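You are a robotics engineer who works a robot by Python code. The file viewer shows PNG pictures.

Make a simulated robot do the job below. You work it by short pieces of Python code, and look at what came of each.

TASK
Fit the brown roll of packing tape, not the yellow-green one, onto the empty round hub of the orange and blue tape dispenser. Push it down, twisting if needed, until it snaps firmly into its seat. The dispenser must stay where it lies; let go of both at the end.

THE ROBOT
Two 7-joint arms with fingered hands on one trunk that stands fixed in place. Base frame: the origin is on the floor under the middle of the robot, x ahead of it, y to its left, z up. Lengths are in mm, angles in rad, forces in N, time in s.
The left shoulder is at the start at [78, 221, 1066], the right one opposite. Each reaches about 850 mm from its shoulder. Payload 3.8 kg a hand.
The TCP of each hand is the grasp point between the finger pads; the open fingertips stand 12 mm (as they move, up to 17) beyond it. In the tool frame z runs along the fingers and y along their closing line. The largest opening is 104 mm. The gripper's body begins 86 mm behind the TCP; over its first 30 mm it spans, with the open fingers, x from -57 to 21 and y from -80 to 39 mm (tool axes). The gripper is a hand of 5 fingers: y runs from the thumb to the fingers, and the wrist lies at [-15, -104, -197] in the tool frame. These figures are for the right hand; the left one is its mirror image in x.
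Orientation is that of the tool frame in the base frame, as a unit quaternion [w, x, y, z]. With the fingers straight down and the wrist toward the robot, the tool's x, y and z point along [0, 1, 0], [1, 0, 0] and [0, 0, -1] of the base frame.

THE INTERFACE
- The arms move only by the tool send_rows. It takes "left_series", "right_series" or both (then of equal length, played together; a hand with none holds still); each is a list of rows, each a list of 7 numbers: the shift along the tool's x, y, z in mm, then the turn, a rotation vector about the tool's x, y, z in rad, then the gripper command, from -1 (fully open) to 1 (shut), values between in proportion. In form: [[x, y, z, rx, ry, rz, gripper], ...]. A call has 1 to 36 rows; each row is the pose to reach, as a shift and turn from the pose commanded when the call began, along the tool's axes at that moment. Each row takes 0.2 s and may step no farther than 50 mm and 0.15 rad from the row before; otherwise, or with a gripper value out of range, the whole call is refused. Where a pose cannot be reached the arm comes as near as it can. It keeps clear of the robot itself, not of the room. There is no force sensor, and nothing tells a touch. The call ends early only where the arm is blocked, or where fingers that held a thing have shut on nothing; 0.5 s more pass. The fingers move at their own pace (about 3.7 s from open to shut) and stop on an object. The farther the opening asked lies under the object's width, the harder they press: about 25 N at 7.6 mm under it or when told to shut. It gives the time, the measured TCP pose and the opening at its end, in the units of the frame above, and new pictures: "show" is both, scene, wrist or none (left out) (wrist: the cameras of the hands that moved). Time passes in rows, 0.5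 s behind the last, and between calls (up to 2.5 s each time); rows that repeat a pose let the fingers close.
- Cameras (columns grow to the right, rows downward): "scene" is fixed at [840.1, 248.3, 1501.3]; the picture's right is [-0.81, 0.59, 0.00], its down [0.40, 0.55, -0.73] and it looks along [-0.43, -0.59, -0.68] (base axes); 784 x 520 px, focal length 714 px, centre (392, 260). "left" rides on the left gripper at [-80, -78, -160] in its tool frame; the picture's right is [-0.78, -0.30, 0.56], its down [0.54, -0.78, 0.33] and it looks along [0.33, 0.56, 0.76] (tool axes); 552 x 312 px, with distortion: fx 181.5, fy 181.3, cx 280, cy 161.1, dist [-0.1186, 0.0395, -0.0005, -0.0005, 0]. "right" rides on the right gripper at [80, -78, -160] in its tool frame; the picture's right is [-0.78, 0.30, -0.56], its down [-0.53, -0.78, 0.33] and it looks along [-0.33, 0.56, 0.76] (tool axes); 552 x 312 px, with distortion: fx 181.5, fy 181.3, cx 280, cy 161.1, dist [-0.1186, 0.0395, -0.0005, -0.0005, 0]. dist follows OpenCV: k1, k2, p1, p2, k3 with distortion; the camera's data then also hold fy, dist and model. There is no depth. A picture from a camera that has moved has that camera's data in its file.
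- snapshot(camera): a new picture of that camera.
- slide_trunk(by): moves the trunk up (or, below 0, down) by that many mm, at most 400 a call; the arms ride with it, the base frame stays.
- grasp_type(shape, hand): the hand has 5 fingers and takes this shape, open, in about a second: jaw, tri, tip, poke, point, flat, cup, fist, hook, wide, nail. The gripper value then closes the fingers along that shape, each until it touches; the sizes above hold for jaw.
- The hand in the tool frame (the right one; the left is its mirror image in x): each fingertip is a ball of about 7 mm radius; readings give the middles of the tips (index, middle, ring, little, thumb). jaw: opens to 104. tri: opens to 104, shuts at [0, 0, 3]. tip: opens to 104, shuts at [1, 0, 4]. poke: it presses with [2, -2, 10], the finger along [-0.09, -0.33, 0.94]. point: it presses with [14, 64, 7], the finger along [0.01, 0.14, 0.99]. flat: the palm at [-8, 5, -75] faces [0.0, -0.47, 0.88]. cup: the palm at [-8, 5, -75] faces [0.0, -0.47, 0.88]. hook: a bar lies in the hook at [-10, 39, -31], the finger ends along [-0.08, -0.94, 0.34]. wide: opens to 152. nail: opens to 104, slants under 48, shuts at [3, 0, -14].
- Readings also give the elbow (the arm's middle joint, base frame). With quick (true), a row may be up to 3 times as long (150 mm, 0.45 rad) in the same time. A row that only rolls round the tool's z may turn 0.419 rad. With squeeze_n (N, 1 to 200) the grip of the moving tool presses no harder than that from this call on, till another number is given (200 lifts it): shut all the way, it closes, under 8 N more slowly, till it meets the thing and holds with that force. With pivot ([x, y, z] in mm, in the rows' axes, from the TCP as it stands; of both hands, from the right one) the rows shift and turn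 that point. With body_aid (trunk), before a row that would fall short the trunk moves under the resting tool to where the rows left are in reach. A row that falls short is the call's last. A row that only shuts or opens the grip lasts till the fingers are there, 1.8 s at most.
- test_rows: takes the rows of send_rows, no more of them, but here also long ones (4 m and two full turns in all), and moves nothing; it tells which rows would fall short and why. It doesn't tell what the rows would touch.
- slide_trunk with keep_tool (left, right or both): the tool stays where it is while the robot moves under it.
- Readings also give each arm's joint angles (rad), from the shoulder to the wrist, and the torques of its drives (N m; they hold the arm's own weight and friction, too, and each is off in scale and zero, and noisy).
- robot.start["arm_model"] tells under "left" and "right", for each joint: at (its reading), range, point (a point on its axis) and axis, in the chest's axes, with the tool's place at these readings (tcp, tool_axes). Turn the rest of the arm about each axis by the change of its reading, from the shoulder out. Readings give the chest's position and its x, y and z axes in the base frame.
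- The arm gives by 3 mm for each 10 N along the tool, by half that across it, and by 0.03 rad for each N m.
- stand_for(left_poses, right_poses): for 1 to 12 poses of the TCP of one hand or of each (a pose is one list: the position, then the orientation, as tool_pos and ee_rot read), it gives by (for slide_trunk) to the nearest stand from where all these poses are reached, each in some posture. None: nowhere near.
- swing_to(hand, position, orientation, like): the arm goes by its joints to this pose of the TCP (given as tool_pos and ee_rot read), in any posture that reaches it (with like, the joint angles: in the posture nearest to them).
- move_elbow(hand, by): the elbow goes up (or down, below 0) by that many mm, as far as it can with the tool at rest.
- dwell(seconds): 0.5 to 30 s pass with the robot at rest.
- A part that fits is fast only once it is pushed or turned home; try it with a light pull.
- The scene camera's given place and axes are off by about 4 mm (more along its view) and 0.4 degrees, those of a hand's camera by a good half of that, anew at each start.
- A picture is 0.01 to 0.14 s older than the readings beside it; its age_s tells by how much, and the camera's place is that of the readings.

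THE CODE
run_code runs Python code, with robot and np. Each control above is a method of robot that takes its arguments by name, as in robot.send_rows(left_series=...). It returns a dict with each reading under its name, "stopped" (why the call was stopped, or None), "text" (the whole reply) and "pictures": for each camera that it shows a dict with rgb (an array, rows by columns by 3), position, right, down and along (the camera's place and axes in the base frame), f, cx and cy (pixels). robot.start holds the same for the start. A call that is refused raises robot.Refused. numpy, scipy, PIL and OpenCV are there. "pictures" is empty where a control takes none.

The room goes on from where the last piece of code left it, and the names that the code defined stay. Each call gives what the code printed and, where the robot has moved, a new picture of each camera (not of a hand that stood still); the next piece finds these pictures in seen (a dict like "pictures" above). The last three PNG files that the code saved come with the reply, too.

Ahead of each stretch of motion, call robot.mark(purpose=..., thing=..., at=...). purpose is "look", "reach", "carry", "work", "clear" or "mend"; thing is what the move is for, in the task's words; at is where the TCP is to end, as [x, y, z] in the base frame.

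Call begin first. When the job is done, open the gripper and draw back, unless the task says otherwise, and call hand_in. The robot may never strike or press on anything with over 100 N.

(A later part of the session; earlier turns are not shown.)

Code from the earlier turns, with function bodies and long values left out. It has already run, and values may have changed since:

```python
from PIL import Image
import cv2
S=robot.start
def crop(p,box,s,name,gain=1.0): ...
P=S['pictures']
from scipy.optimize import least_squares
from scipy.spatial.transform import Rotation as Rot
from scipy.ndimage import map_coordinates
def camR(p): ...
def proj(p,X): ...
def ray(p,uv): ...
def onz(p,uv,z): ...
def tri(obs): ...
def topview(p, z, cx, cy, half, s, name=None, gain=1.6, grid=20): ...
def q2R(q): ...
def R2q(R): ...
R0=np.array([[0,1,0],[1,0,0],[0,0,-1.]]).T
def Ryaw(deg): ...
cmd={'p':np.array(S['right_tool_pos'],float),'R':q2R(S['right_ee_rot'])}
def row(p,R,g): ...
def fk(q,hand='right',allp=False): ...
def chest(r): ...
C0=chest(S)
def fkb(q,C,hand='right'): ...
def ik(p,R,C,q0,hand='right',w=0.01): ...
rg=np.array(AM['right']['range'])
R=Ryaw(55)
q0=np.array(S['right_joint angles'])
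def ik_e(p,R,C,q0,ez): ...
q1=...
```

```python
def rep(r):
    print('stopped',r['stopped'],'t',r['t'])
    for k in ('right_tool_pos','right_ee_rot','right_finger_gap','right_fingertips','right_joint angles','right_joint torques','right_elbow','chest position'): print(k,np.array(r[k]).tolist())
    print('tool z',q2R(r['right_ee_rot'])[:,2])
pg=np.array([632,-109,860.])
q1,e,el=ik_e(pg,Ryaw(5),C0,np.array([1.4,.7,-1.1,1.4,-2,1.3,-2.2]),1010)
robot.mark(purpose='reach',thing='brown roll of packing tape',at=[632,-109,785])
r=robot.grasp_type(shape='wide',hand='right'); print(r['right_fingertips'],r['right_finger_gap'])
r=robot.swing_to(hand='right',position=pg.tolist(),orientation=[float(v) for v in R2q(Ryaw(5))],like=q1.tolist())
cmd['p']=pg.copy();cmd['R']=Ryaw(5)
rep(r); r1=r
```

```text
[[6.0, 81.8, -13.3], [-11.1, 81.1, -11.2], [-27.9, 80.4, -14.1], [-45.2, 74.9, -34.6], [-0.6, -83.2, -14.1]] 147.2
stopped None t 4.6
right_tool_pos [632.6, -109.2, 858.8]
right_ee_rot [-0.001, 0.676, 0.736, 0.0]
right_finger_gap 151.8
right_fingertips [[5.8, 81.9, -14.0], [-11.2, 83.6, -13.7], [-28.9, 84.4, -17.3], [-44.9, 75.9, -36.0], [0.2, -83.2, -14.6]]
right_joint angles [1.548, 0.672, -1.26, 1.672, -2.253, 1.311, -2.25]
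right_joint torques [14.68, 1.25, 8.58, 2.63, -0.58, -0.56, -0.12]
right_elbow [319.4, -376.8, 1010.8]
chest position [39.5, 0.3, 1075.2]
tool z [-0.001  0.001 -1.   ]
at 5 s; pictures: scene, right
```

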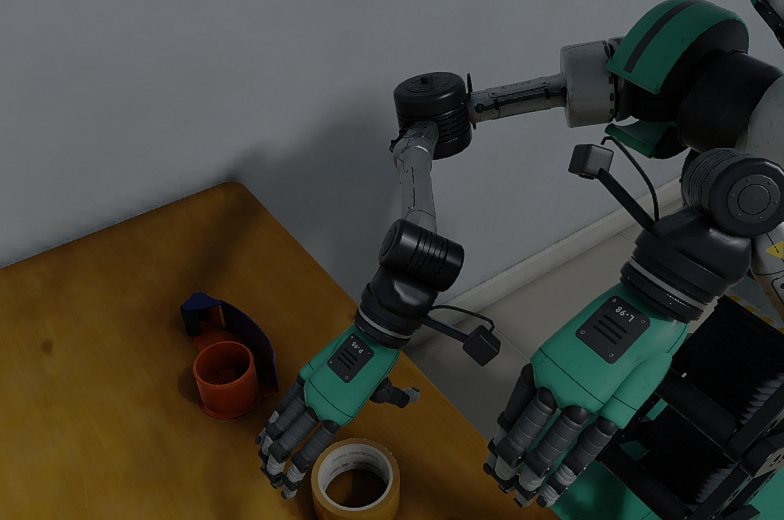

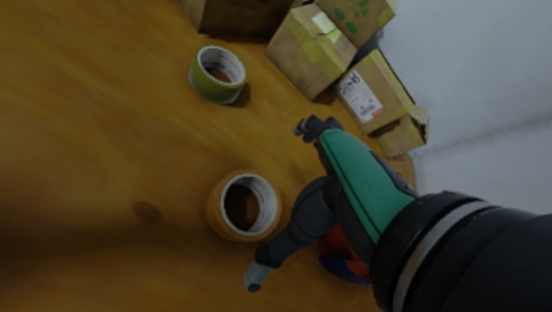

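```python
V1=dict(seen)
def edges(p,c,z,r,chan,sign,win=4,angs=None,thr=0.0):
    im=chan(p['rgb'].astype(float)); out=[]
    rs=np.arange(r-win,r+win+.01,0.1)
    from scipy.ndimage import gaussian_filter1d
    for a in (np.arange(0,360,4) if angs is None else angs):
        a=np.radians(a); X=np.c_[c[0]+rs*np.cos(a),c[1]+rs*np.sin(a),np.full(len(rs),z)]
        uv=proj(p,X)
        if uv[:,0].min()<1 or uv[:,1].min()<1 or uv[:,0].max()>im.shape[1]-2 or uv[:,1].max()>im.shape[0]-2: continue
        v=map_coordinates(im,[uv[:,1],uv[:,0]],order=1)
        g=sign*gaussian_filter1d(v,6,order=1,mode='nearest'); k=g.argmax()
        if 5<k<len(rs)-6 and g[k]>thr: out.append(uv[k])
    return np.array(out)
def fitc(p,uv,z,rfix=None):
    X=onz(p,uv,z)[:,:2]
    f=lambda t: np.linalg.norm(X-t[:2],axis=1)-(t[2] if rfix is None else rfix)
    A=np.c_[2*X,np.ones(len(X))]; s0=np.linalg.lstsq(A,(X**2).sum(1),rcond=None)[0]
    s=least_squares(f,[s0[0],s0[1],40],loss='soft_l1',f_scale=0.3)
    return s.x,np.median(abs(s.fun))
blue=lambda im: im[...,2]
E={}
for nm,p,c in [('scene',P['scene'],(630,-110)),('left',P['left'],(635,-110)),('right0',P['right'],(632,-109)),('right1',V1['right'],(632,-109))]:
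    for it in range(3):
        uv=edges(p,c,800,41,blue,-1,win=5); t,e=fitc(p,uv,800); c=t[:2]
    E[nm]=(p,uv)
    print(nm,len(uv),e,[fitc(p,uv,z)[0] for z in (796,800,804,808)])
a=topview(V1['right'],802,632,-109,70,6,'a.png')
```

```text
scene 90 0.09979614656356617 [array([ 629.005, -111.968,   41.087]), array([ 630.202, -109.925,   40.854]), array([ 631.399, -107.881,   40.621]), array([ 632.596, -105.838,   40.388])]
left 90 0.40624704432227077 [array([ 635.934, -111.116,   42.067]), array([ 634.28 , -110.145,   41.641]), array([ 632.627, -109.173,   41.215]), array([ 630.973, -108.202,   40.788])]
right0 90 0.9518638357809195 [array([ 632.596, -109.25 ,   43.238]), array([ 629.695, -110.877,   42.847]), array([ 626.794, -112.504,   42.455]), array([ 623.894, -114.131,   42.063])]
right1 90 0.16977461989718634 [array([ 633.473, -107.748,   41.378]), array([ 631.95 , -106.469,   40.637]), array([ 630.427, -105.19 ,   39.897]), array([ 628.904, -103.91 ,   39.156])]
at 5 s; pictures: a.png
```

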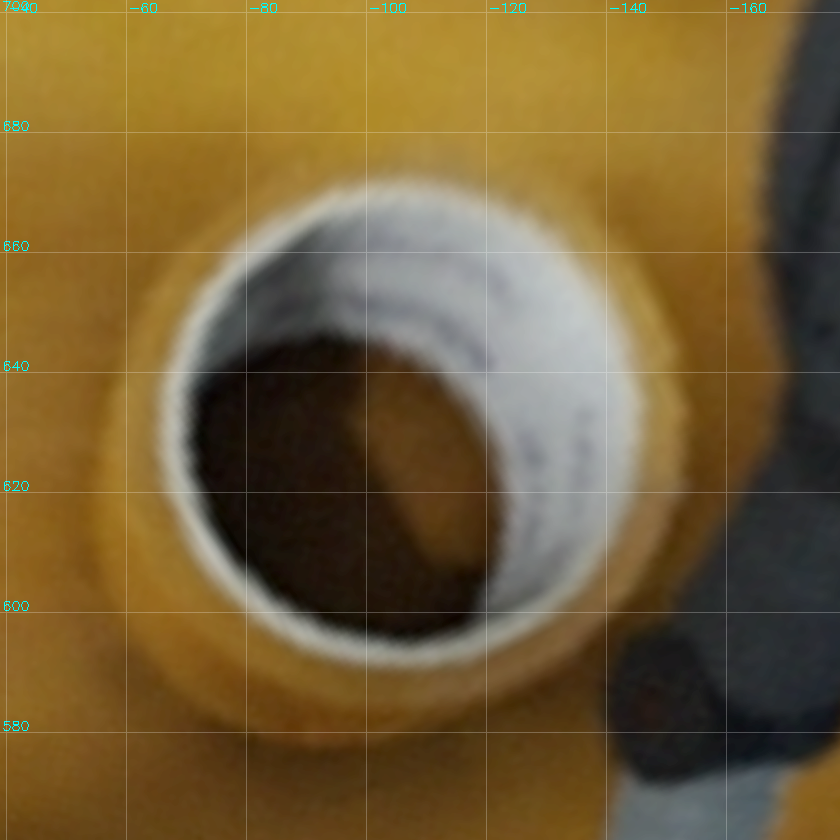

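```python
def planeview(p,o,ex,ey,half,s,name=None,gain=2,grid=10):
    n=int(2*half*s); u=(np.arange(n)+.5)/s-half
    U,Vv=np.meshgrid(u,u)
    X=np.array(o)+U.ravel()[:,None]*np.array(ex)+Vv.ravel()[:,None]*np.array(ey)
    uv=proj(p,X).astype(np.float32)
    im=cv2.remap(p['rgb'],uv[:,0].reshape(n,n),uv[:,1].reshape(n,n),cv2.INTER_CUBIC)
    im=np.clip(255*(im/255.0*gain)**0.8,0,255).astype(np.uint8).copy(); ov=im.copy()
    for g in range(-int(half)//grid*grid,int(half)+1,grid):
        k=int((g+half)*s); cv2.line(ov,(0,k),(n,k),(255,0,0),1); cv2.line(ov,(k,0),(k,n),(255,0,0),1)
    im=cv2.addWeighted(im,.75,ov,.25,0)
    for g in range(-int(half)//grid*grid,int(half)+1,grid):
        k=int((g+half)*s); cv2.putText(im,str(g),(2,k-2),0,0.4,(0,0,255),1); cv2.putText(im,str(g),(k+2,12),0,0.4,(0,0,255),1)
    if name: Image.fromarray(im).save(name)
    return im
_=planeview(P['scene'],S['right_tool_pos'],R0[:,1],R0[:,2],100,4.5,'a.png')
_=planeview(P['right'],S['right_tool_pos'],R0[:,1],R0[:,2],100,4.5,'b.png')
```

```text
at 5 s; pictures: a.png, b.png
```

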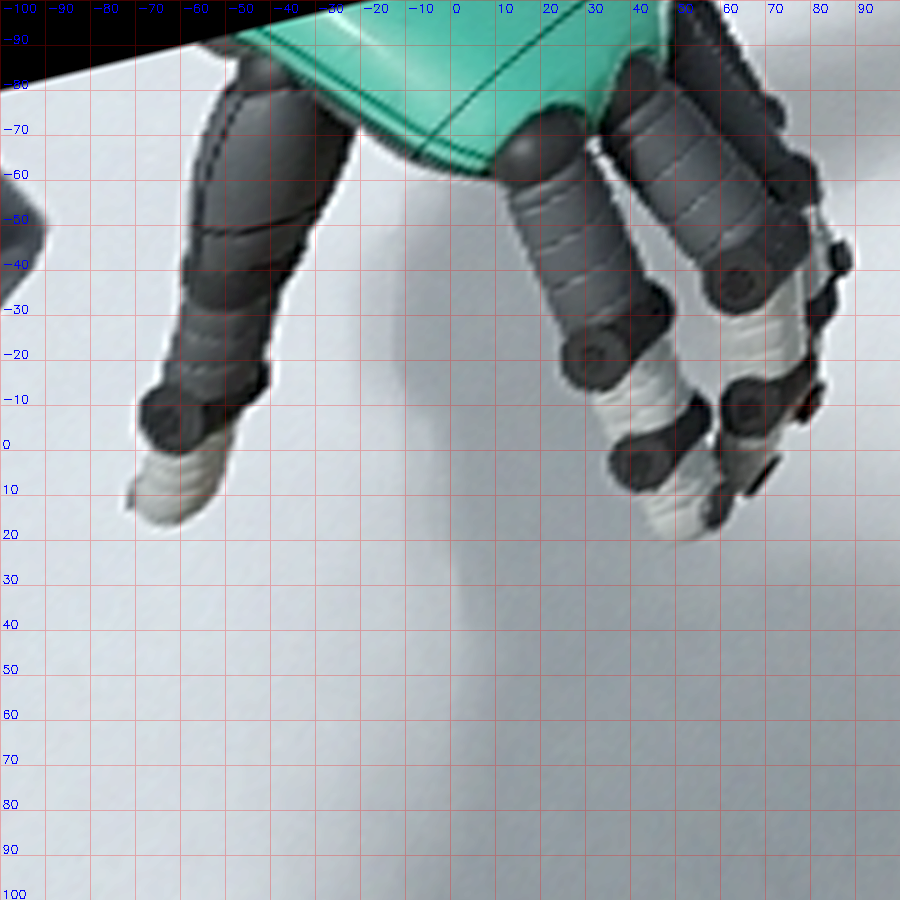

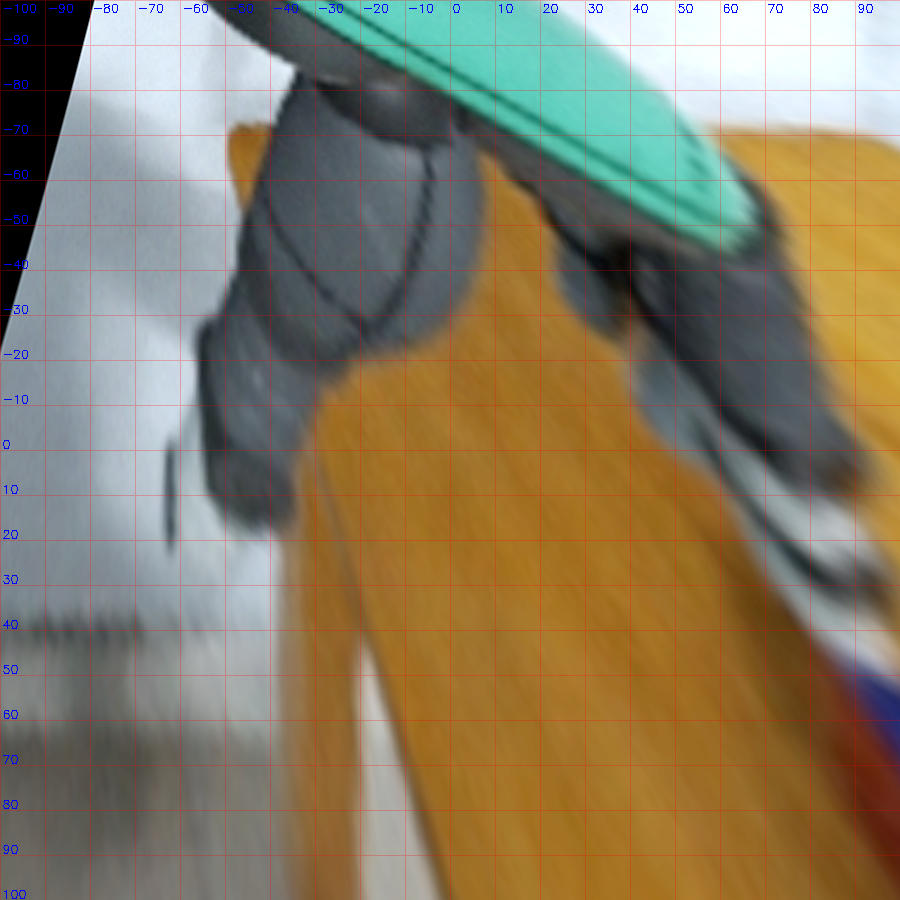

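```python
cmd['g']=-1.0
G=lambda w: 1-2*w/152.
def send(poses,show='both',**kw):
    rows=[row(*x) for x in poses]
    r=robot.send_rows(right_series=rows,show=show,**kw) if show else robot.send_rows(right_series=rows,**kw)
    cmd['p']=np.array(poses[-1][0],float);cmd['R']=poses[-1][1];cmd['g']=poses[-1][2]
    if r['stopped']: print('STOPPED',r['text'])
    return r
def line(p,R=None,g=None,n=6,ease=True):
    R=cmd['R'] if R is None else R; g=cmd['g'] if g is None else g
    rv=Rot.from_matrix(cmd['R'].T@R).as_rotvec(); out=[]
    for i in range(1,n+1):
        s=i/n; s=s*s*(3-2*s) if ease else s
        out.append((cmd['p']+(np.array(p)-cmd['p'])*s,cmd['R']@Rot.from_rotvec(rv*s).as_matrix(),cmd['g']+(g-cmd['g'])*i/n))
    return out
robot.mark(purpose='reach',thing='brown roll of packing tape',at=[632,-103,791])
r2=send(line([632,-103,791.5],g=G(118),n=6)); rep(r2)
r3=send([(cmd['p'],cmd['R'],G(86))]); rep(r3)
crop(r3['pictures']['scene'],(260,380,460,520),5,'a.png',1.8)
crop(r3['pictures']['right'],(190,110,370,290),5,'b.png',1.6)
```

```text
stopped None t 6.2
right_tool_pos [631.6, -104.2, 790.7]
right_ee_rot [0.0, 0.676, 0.737, 0.001]
right_finger_gap 120.2
right_fingertips [[5.4, 64.9, -1.0], [-10.3, 65.7, 0.0], [-27.4, 67.0, -3.6], [-43.2, 64.3, -23.8], [0.3, -65.8, -3.3]]
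right_joint angles [1.449, 0.658, -1.326, 1.644, -2.368, 1.197, -2.192]
right_joint torques [14.64, 0.86, 8.15, 2.84, -0.54, -0.53, -0.14]
right_elbow [313.8, -376.3, 989.1]
chest position [39.3, 0.3, 1075.3]
tool z [ 0.001  0.001 -1.   ]
stopped None t 7.5
right_tool_pos [631.8, -104.0, 790.9]
right_ee_rot [0.0, 0.676, 0.737, -0.001]
right_finger_gap 94.9
right_fingertips [[5.9, 55.2, 4.4], [-12.2, 55.7, 4.0], [-26.8, 52.1, 0.2], [-43.2, 50.6, -15.9], [-0.4, -53.5, 2.3]]
right_joint angles [1.45, 0.658, -1.325, 1.642, -2.363, 1.201, -2.196]
right_joint torques [13.87, 0.65, 7.43, 2.51, -0.2, -0.29, -0.27]
right_elbow [314.1, -376.4, 983.0]
chest position [39.2, 0.4, 1075.3]
tool z [-0.001 -0.001 -1.   ]
at 7 s; pictures: scene, right, a.png, b.png
```

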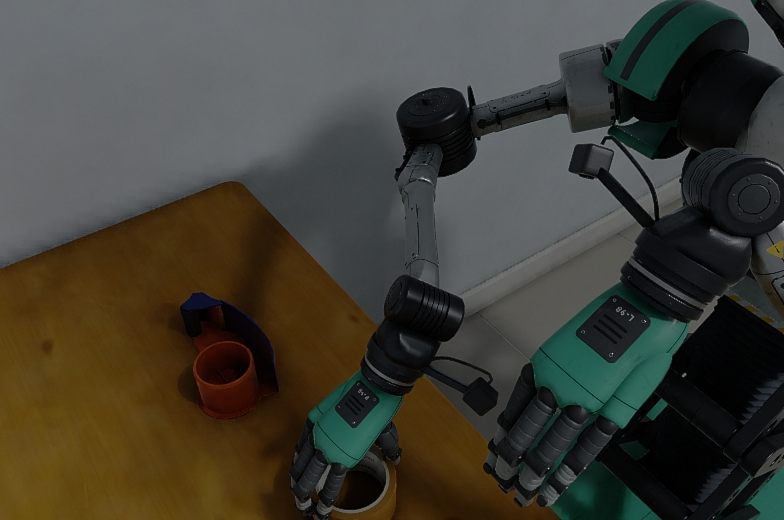

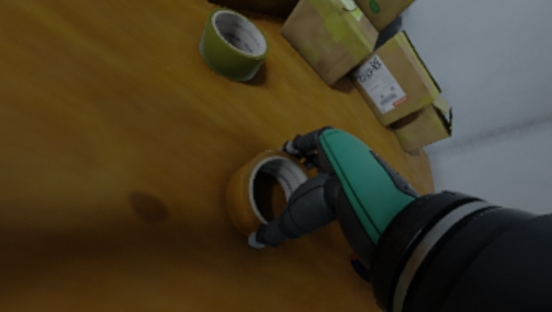

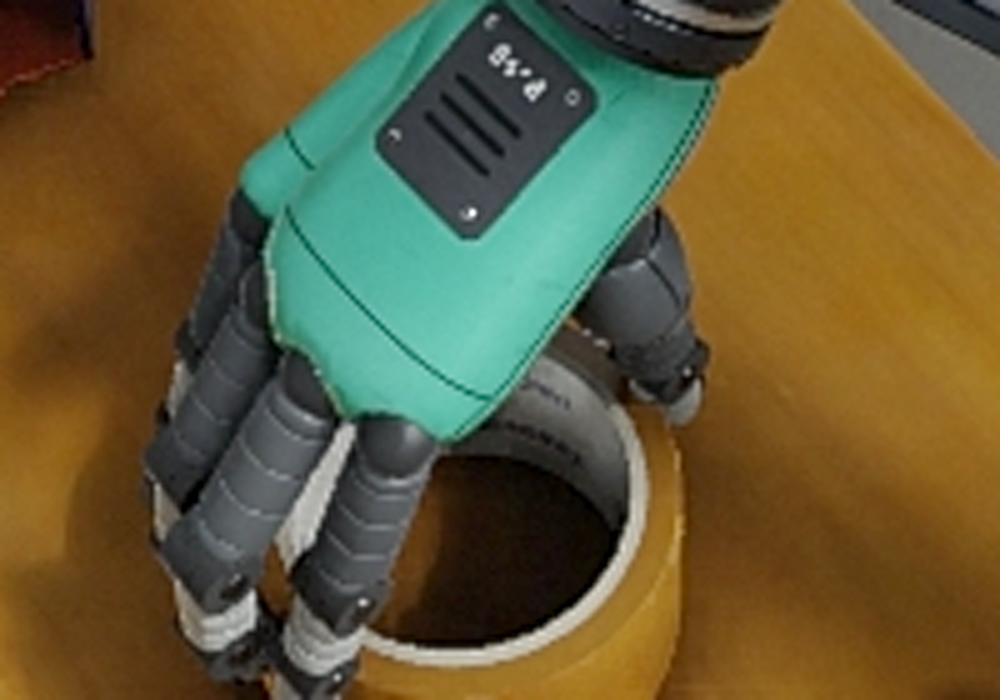

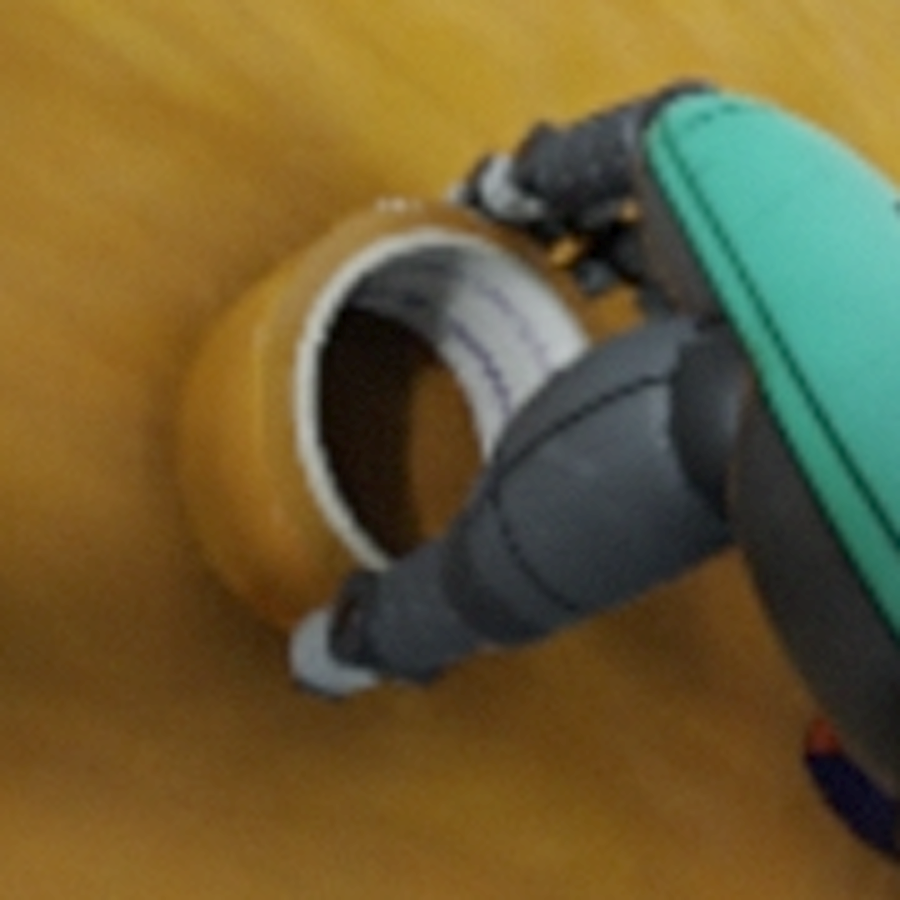

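```python
V3=r3['pictures']
for nm,p,c,an in [('r2',r2['pictures']['right'],(632,-107),np.arange(-40,165,3)),('r3',V3['right'],(632,-107),np.arange(-40,165,3)),('s3',V3['scene'],(630,-110),np.arange(35,230,3))]:
    for it in range(3):
        uv=edges(p,c,800,41,blue,-1,win=4,angs=an); t,e=fitc(p,uv,800); c=t[:2]
    E[nm]=(p,uv)
    print(nm,len(uv),e,[fitc(p,uv,z)[0] for z in (796,798,800,802)])
def circ(c,z,r,R=None,n=120):
    a=np.linspace(0,2*np.pi,n); X=np.c_[r*np.cos(a),r*np.sin(a),np.zeros(n)]
    if R is not None: X=X@R.T
    return X+[c[0],c[1],z]
def overlay(p,box,s,curves,name=None,gain=1.8):
    x0,y0,x1,y1=box
    c=cv2.resize(p['rgb'][y0:y1,x0:x1],None,fx=s,fy=s,interpolation=cv2.INTER_CUBIC)
    c=np.clip(255*(c/255.0*gain)**0.8,0,255).astype(np.uint8).copy()
    for X,col in curves:
        uv=(proj(p,X)-[x0,y0]+.5)*s-.5
        for u,v in uv: cv2.circle(c,(int(round(u)),int(round(v))),1,col,-1)
    if name: Image.fromarray(c).save(name)
    return c
red=lambda im: im[...,0]
for nm,p,c in [('scene',P['scene'],(680,-328)),('scene1',V1['scene'],(680,-328)),('left',P['left'],(684,-329))]:
    for it in range(3):
        uv=edges(p,c,812,33,red,1,win=3); t,e=fitc(p,uv,812); c=t[:2]
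    E['hub'+nm]=(p,uv)
    print('hub',nm,len(uv),e,[fitc(p,uv,z)[0] for z in (808,812,816)])
h=fitc(*E['hubscene'],812)[0]
_=overlay(P['scene'],(180,330,285,425),10,[(circ(h,812,h[2]),(0,255,0)),(circ(h,812,35.5),(0,255,255)),(circ(h,809,37.5),(255,255,255)),(circ(h,755,37.5),(255,255,255)),(circ(h,755,42),(0,255,255))],'a.png',2.2)
_=overlay(P['scene'],(180,330,285,425),10,[],'b.png',2.2)
```

```text
r2 68 0.12457069578720947 [array([ 632.438, -107.498,   41.041]), array([ 631.318, -106.493,   40.507]), array([ 630.198, -105.489,   39.972]), array([ 629.078, -104.484,   39.437])]
r3 68 0.2444591282042694 [array([ 635.907, -107.091,   40.475]), array([ 634.749, -106.096,   39.951]), array([ 633.591, -105.101,   39.427]), array([ 632.434, -104.105,   38.903])]
s3 64 0.1684887252505014 [array([ 633.369, -111.193,   40.387]), array([ 633.955, -110.173,   40.272]), array([ 634.541, -109.153,   40.157]), array([ 635.127, -108.133,   40.042])]
hub scene 90 0.13267630236558858 [array([ 678.732, -331.118,   33.089]), array([ 679.663, -327.775,   32.898]), array([ 680.594, -324.432,   32.707])]
hub scene1 90 0.15035077602564684 [array([ 678.725, -331.121,   33.087]), array([ 679.656, -327.778,   32.896]), array([ 680.587, -324.435,   32.705])]
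hub left 90 0.3156774219097045 [array([ 685.905, -332.769,   33.15 ]), array([ 683.677, -329.45 ,   32.803]), array([ 681.449, -326.131,   32.456])]
at 7 s; pictures: a.png, b.png
```

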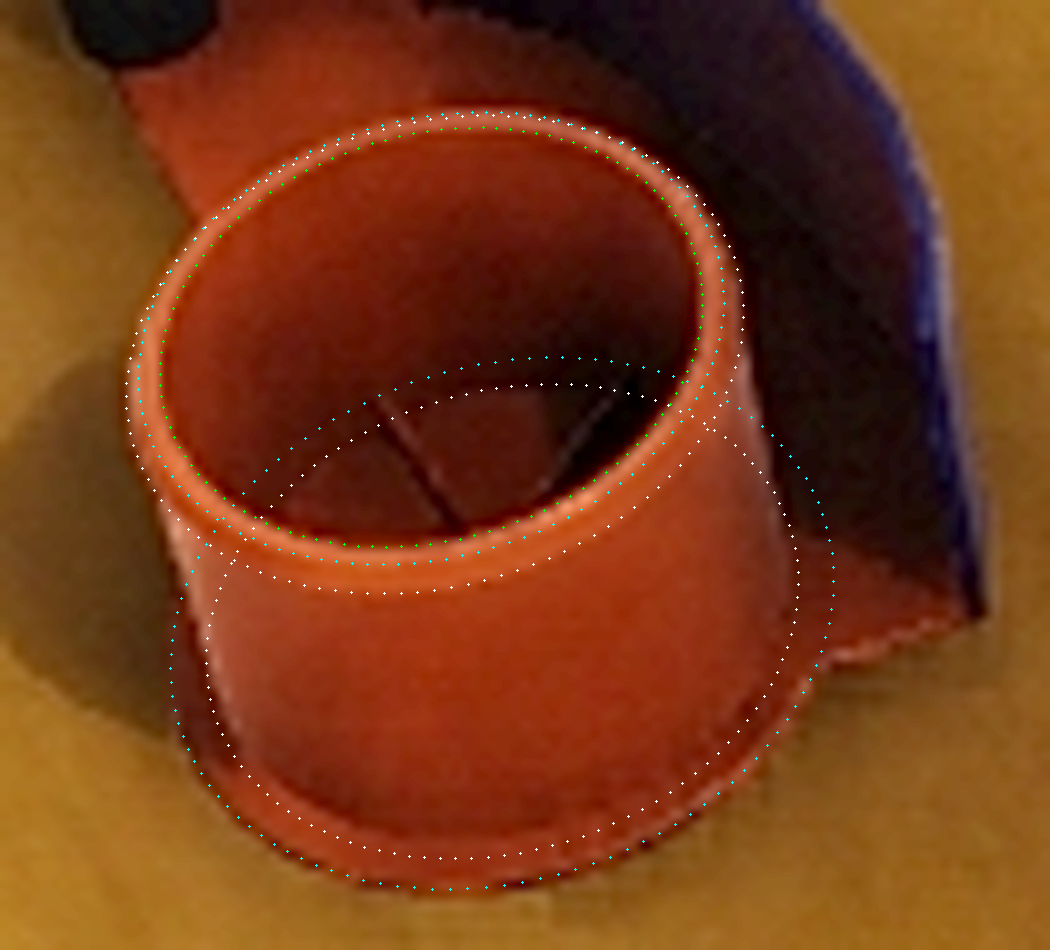

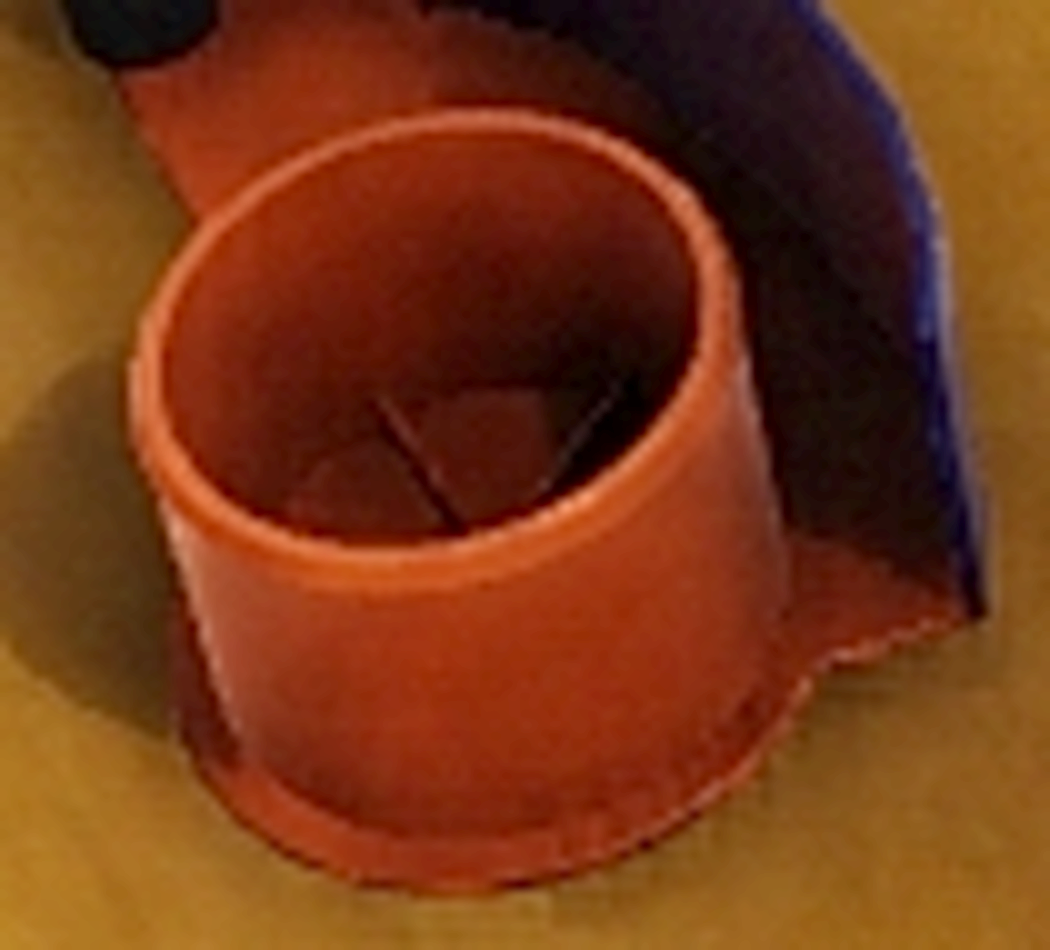

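```python
sm=lambda s:(lambda t:t*t*(3-2*t))(np.clip(s,0,1))
p0=cmd['p'].copy(); p1=np.array([683.2,-322.5,874.]); n=18
path=[]
for i in range(1,n+1):
    sl=sm((i-2)/(n-2)); z=p0[2]+(885-p0[2])*sm(i/8)+(p1[2]-885)*sm((i-11)/7)
    path.append((np.r_[p0[:2]+(p1[:2]-p0[:2])*sl,z],Ryaw(5-70*sl),cmd['g']))
t=robot.test_rows(right_series=[row(*x) for x in path]+[row([683,-322.5,780],Ryaw(-65),cmd['g'])]); print(t['text'])
if 'every row' in t['text']:
    robot.mark(purpose='carry',thing='brown roll of packing tape',at=p1.tolist())
    r4=send(path); rep(r4)
    crop(r4['pictures']['scene'],(140,250,320,430),5,'a.png',2)
    crop(r4['pictures']['right'],(180,110,360,290),5,'b.png',1.8)
```

```text
every row is in reach
right fingertips at the last pose, as now bent (base frame): [[712.0, -370.0, 776.0], [695.0, -377.0, 776.0], [681.0, -381.0, 780.0], [666.0, -387.0, 796.0], [661.0, -274.0, 777.0]]
STOPPED t: 9.9
left_tool_pos: [549.6, 66.2, 1030.3]
left_ee_rot: [-0.001, 0.707, 0.708, -0.001]
left_finger_gap: 103.6
left_shape: jaw
left_fingertips: [[-6.3, 57.6, 3.0], [11.4, 58.7, 4.0], [28.1, 60.2, -0.1], [42.7, 57.0, -19.6], [-0.4, -59.6, 2.0]]
left_joint angles: [1.524, 0.365, -0.747, 1.831, 0.749, -2.012, 0.894]
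left_joint torques: [14.58, 1.25, 6.01, 0.39, -0.54, 0.7, 0.21]
left_elbow: [352.9, 308.5, 1006.9]
right_tool_pos: [657.9, -205.3, 884.0]
right_ee_rot: [0.0, 0.856, 0.517, 0.003]
right_finger_gap: 85.6
right_shape: wide
right_fingertips: [[5.4, 49.2, 4.2], [-11.2, 50.3, 3.9], [-27.8, 51.4, 0.6], [-43.9, 50.3, -15.1], [-0.1, -50.1, 2.9]]
right_joint angles: [1.606, 0.7, -1.246, 1.566, -2.353, 1.562, -1.888]
right_joint torques: [15.22, 0.94, 7.89, 2.08, -0.71, -0.19, -0.14]
right_elbow: [314.5, -386.8, 1028.3]
right joints allow a turn about the tool's z of: [1.396, -0.873]
trunk travel left (down, up): [-153.0, 303.0]
chest position: [39.4, 0.2, 1075.2]
chest axes: [[0.9711, 0.0, -0.2387], [0.0, 1.0, 0.0001], [0.2387, -0.0001, 0.9711]]
stopped in row 10 (right hand): the held thing left the tool; the commanded pose is now the measured one
stopped stopped in row 10 (right hand): the held thing left the tool; the commanded pose is now the measured one t 9.9
right_tool_pos [657.9, -205.3, 884.0]
right_ee_rot [0.0, 0.856, 0.517, 0.003]
right_finger_gap 85.6
right_fingertips [[5.4, 49.2, 4.2], [-11.2, 50.3, 3.9], [-27.8, 51.4, 0.6], [-43.9, 50.3, -15.1], [-0.1, -50.1, 2.9]]
right_joint angles [1.606, 0.7, -1.246, 1.566, -2.353, 1.562, -1.888]
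right_joint torques [15.22, 0.94, 7.89, 2.08, -0.71, -0.19, -0.14]
right_elbow [314.5, -386.8, 1028.3]
chest position [39.4, 0.2, 1075.2]
tool z [ 0.005  0.003 -1.   ]
at 10 s; pictures: scene, right, a.png, b.png
```

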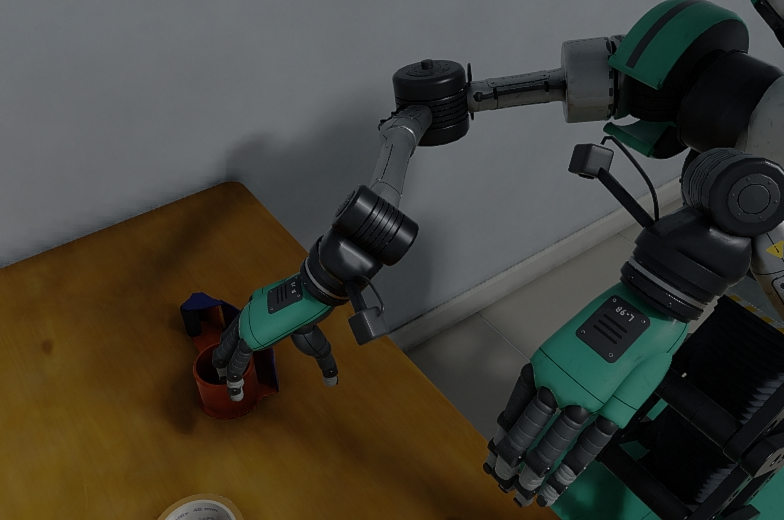

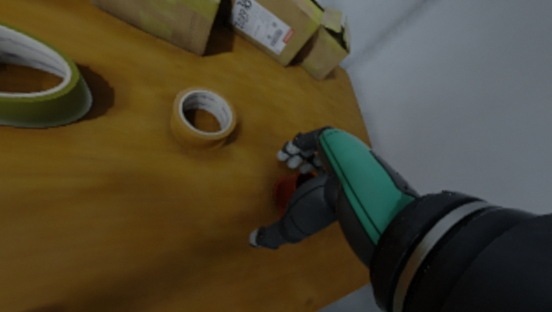

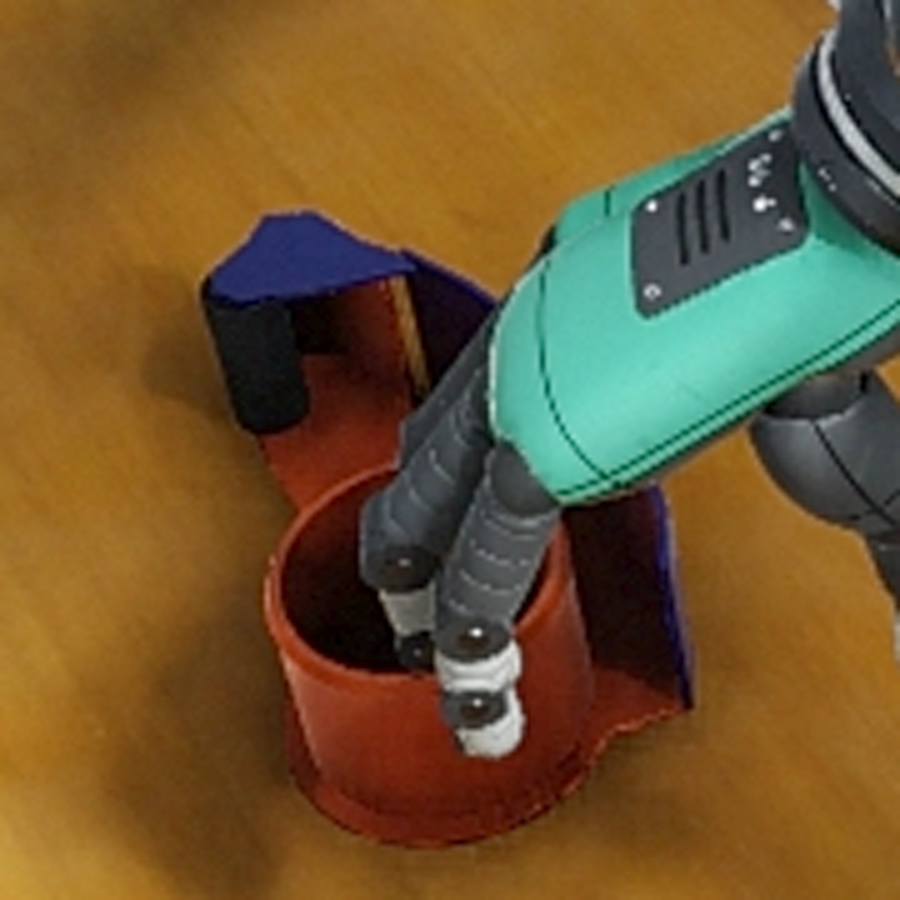

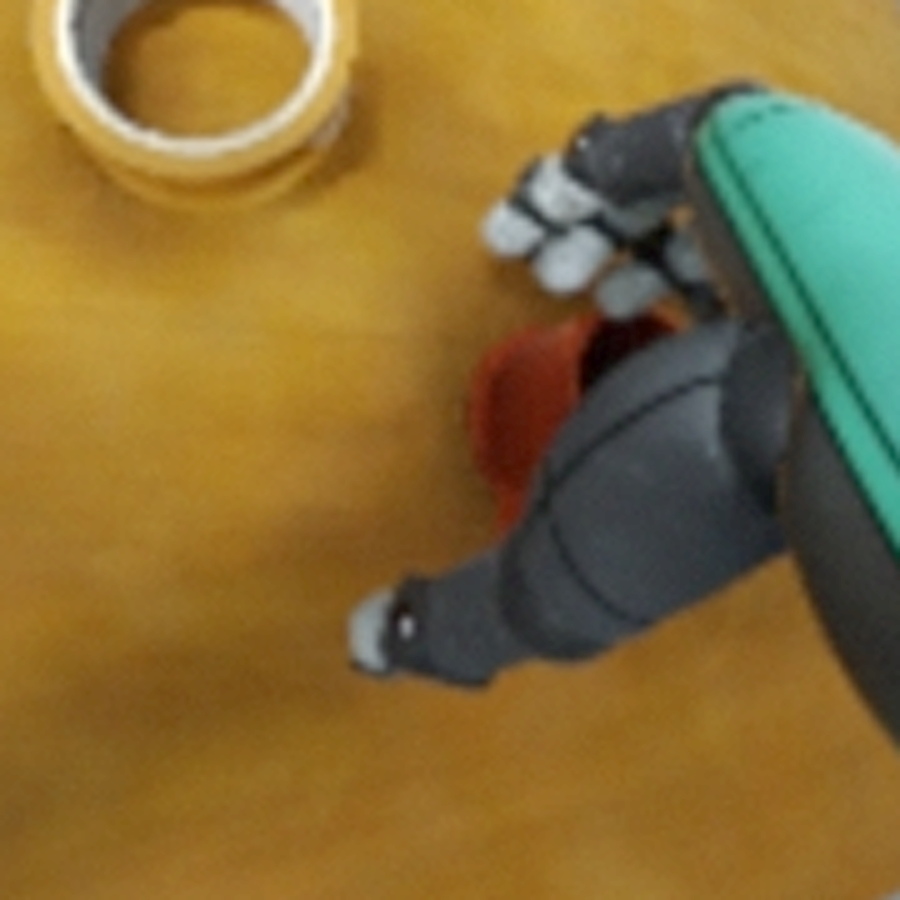

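```python
cmd['p']=np.array(r4['right_tool_pos'],float);cmd['R']=q2R(r4['right_ee_rot'])
V4=dict(seen); V4['left']=robot.snapshot(camera='left')['pictures']['left']
print(onz(V4['right'],(205,111),797), onz(r4['pictures']['right'],(219,112),797))
c=onz(V4['right'],(205,111),797)[0]
for nm in ('right','left'):
    p=V4[nm]
    for it in range(4):
        uv=edges(p,c,797,41,blue,-1,win=7-it); t,e=fitc(p,uv,797); c=t[:2]
    print(nm,t,e)
print('green',onz(P['left'],(309,128),797),onz(V1['right'],(221,64),797))
Image.fromarray(np.vstack([cv2.resize(P['left']['rgb'],None,fx=2,fy=2),cv2.resize(V4['left']['rgb'],None,fx=2,fy=2)])).save('a.png')
p=robot.snapshot(camera='right')['pictures']['right']
Image.fromarray(np.vstack([cv2.resize(r4['pictures']['right']['rgb'],None,fx=2,fy=2),cv2.resize(p['rgb'],None,fx=2,fy=2)])).save('b.png')
```

```text
[[ 804.127 -144.895  797.   ]] [[ 808.817 -166.984  797.   ]]
right [ 804.469 -147.639   41.31 ] 0.2926347022619389
left [ 807.032 -148.06    42.957] 0.6430150169555731
green [[796.74   40.135 797.   ]] [[799.827  53.498 797.   ]]
at 10 s; pictures: a.png, b.png
```

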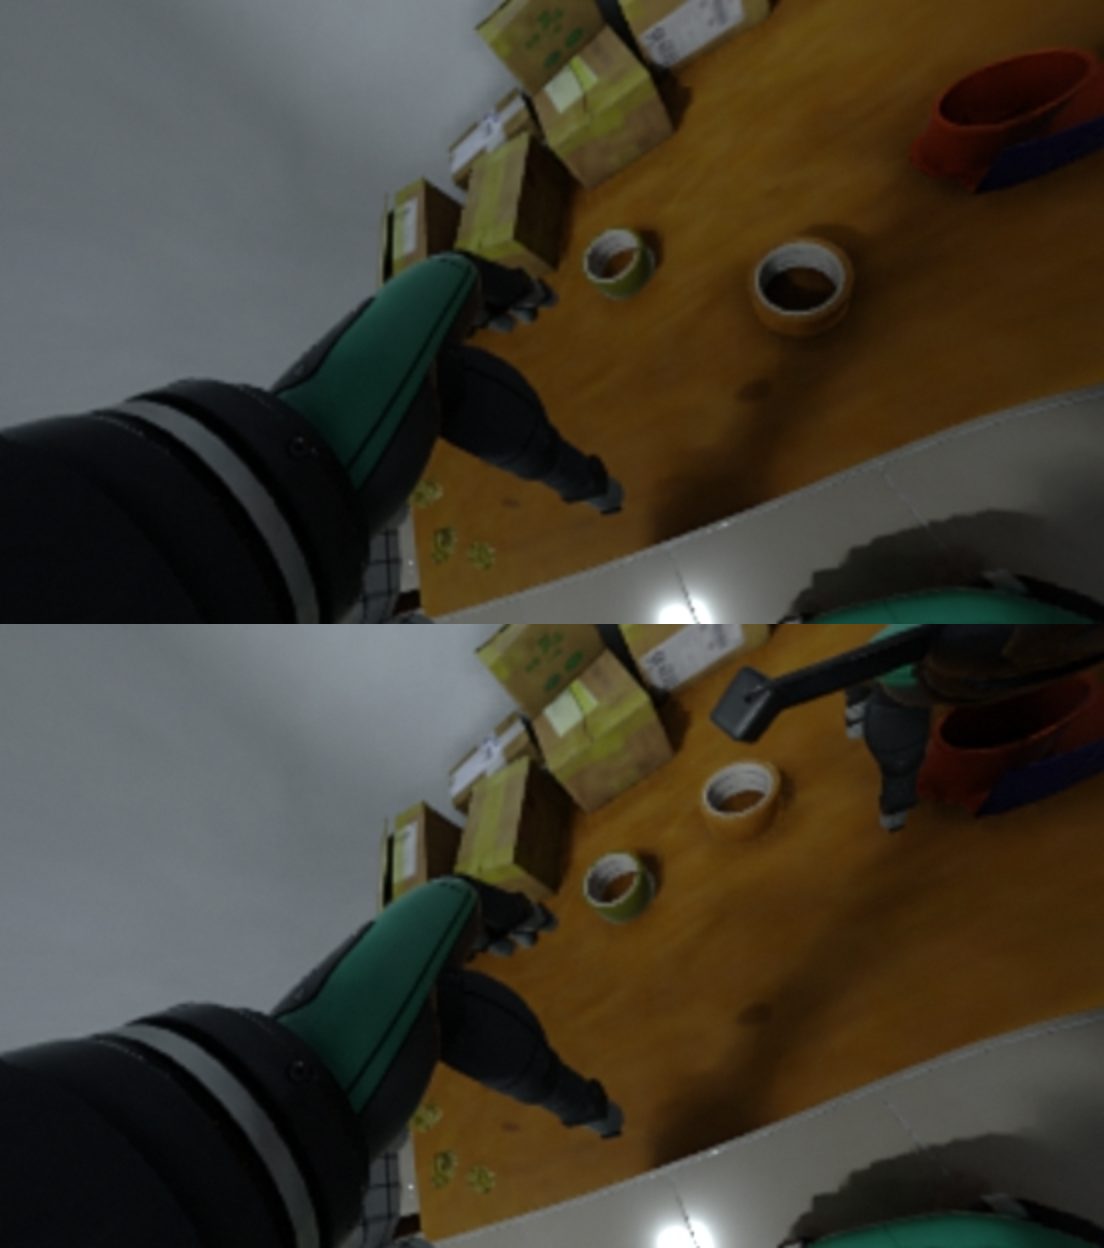

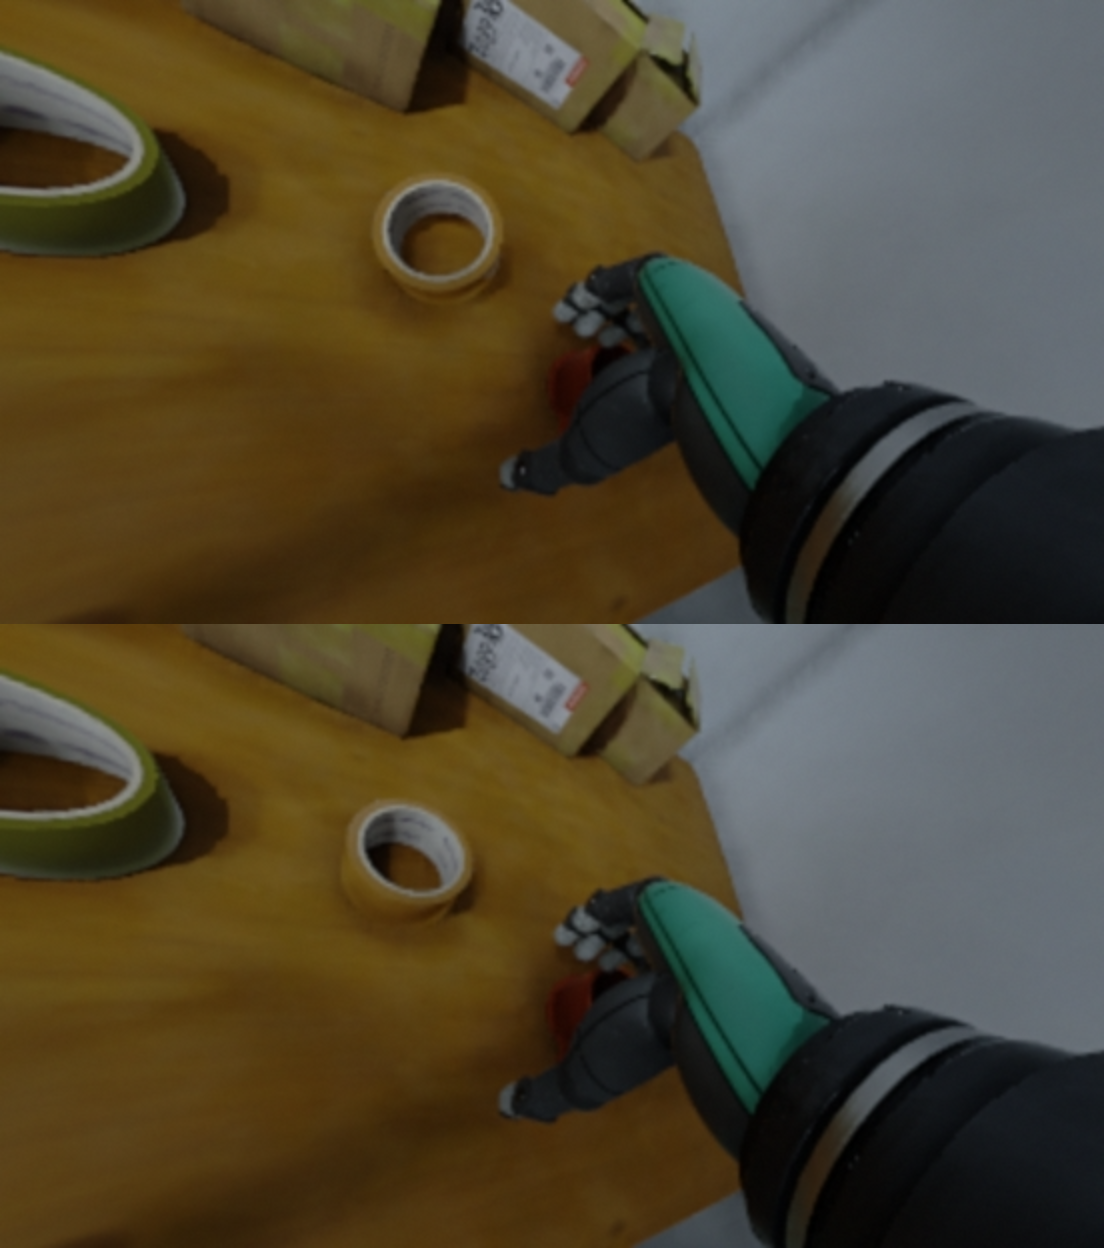

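```python
robot.mark(purpose='mend',thing='brown roll of packing tape',at=[763,-134,785])
r5=robot.grasp_type(shape='tri',hand='right'); rep(r5); cmd['g']=-1.0
G=lambda w: 1-2*w/104.
def Rt(yaw,tilt): return Ryaw(yaw)@Rot.from_euler('x',-tilt,degrees=True).as_matrix()
Rp=Rt(-15,6); print(Rp)
rc=np.array([804.5,-147.3,797]); Ry=Ryaw(-15)
gp=rc-43*Ry[:,1]+2*Ry[:,0]+[0,0,-12]; print(gp)
print(robot.test_rows(right_series=[row(gp+[0,0,50],Rp,G(40)),row(gp,Rp,G(40)),row(gp+[0,0,85],Rp,G(40)),row([641,-314,870],Rp,1),row([641,-314,820],Rp,1)])['text'])
```

```text
stopped None t 11.2
right_tool_pos [657.9, -205.1, 884.5]
right_ee_rot [0.0, 0.856, 0.518, 0.002]
right_finger_gap 98.4
right_fingertips [[7.9, 57.5, 3.1], [-9.1, 58.6, 3.5], [-25.1, -7.0, -51.6], [-37.3, -7.7, -55.5], [0.4, -58.8, 1.9]]
right_joint angles [1.607, 0.7, -1.246, 1.566, -2.353, 1.564, -1.892]
right_joint torques [15.55, 1.15, 7.97, 1.95, -0.64, -0.28, -0.15]
right_elbow [314.5, -386.8, 1028.3]
chest position [39.2, 0.3, 1075.3]
tool z [ 0.003  0.002 -1.   ]
[[ 0.259  0.961  0.101]
 [ 0.966 -0.257 -0.027]
 [ 0.     0.105 -0.995]]
[ 763.483 -134.239  785.   ]
every row is in reach
right fingertips at the last pose, as now bent (base frame): [[699.0, -321.0, 825.0], [695.0, -338.0, 824.0], [622.0, -335.0, 872.0], [617.0, -346.0, 876.0], [584.0, -299.0, 813.0]]
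at 11 s; pictures: scene, right
```

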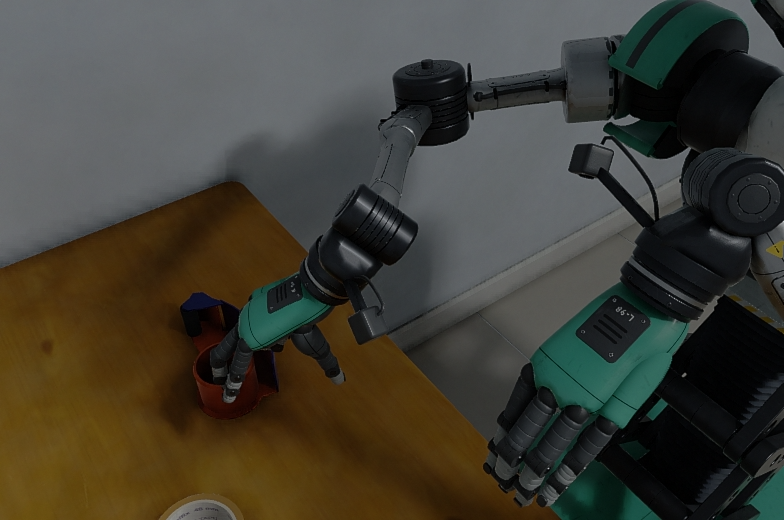

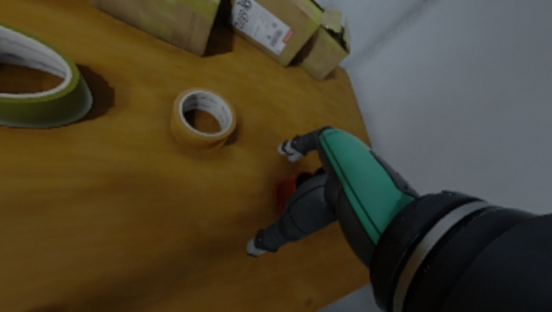

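```python
gp=rc-43*Ry[:,1]+0.5*Ry[:,0]+[0,0,-12]
path=line(gp+[0,0,40],Rp,G(40),n=11)
z0=cmd['p'][2]
path=[(np.r_[p[:2],z0+(gp[2]+40-z0)*sm((i-1)/9)],R,g) for i,(p,R,g) in enumerate(path)]
r6=send(path); rep(r6)
p=r6['pictures']['right']; c=rc
for it in range(3):
    uv=edges(p,c,797,41,blue,-1,win=5,angs=np.arange(-40,200,3)); t,e=fitc(p,uv,797); c=t[:2]
print(t,e,fitc(p,uv,800))
_=topview(p,797,804,-147,70,6,'a.png')
```

```text
stopped None t 14.1
right_tool_pos [762.2, -134.5, 827.2]
right_ee_rot [0.043, 0.791, 0.609, 0.031]
right_finger_gap 39.4
right_fingertips [[8.7, 27.2, 4.0], [-8.5, 26.6, 4.3], [-25.5, -8.2, -54.8], [-36.8, -8.8, -62.3], [-0.4, -28.3, 2.7]]
right_joint angles [1.597, 0.339, -1.342, 1.007, -2.456, 1.155, -2.108]
right_joint torques [17.79, 0.76, 6.45, 2.86, -0.64, -0.46, -0.11]
right_elbow [358.1, -291.8, 1012.8]
chest position [39.2, 0.2, 1075.3]
tool z [ 0.101 -0.03  -0.994]
[ 802.739 -146.369   41.541] 0.20938232953038494 (array([ 800.86 , -144.458,   40.844]), np.float64(0.20747669887303744))
at 14 s; pictures: scene, right, a.png
```

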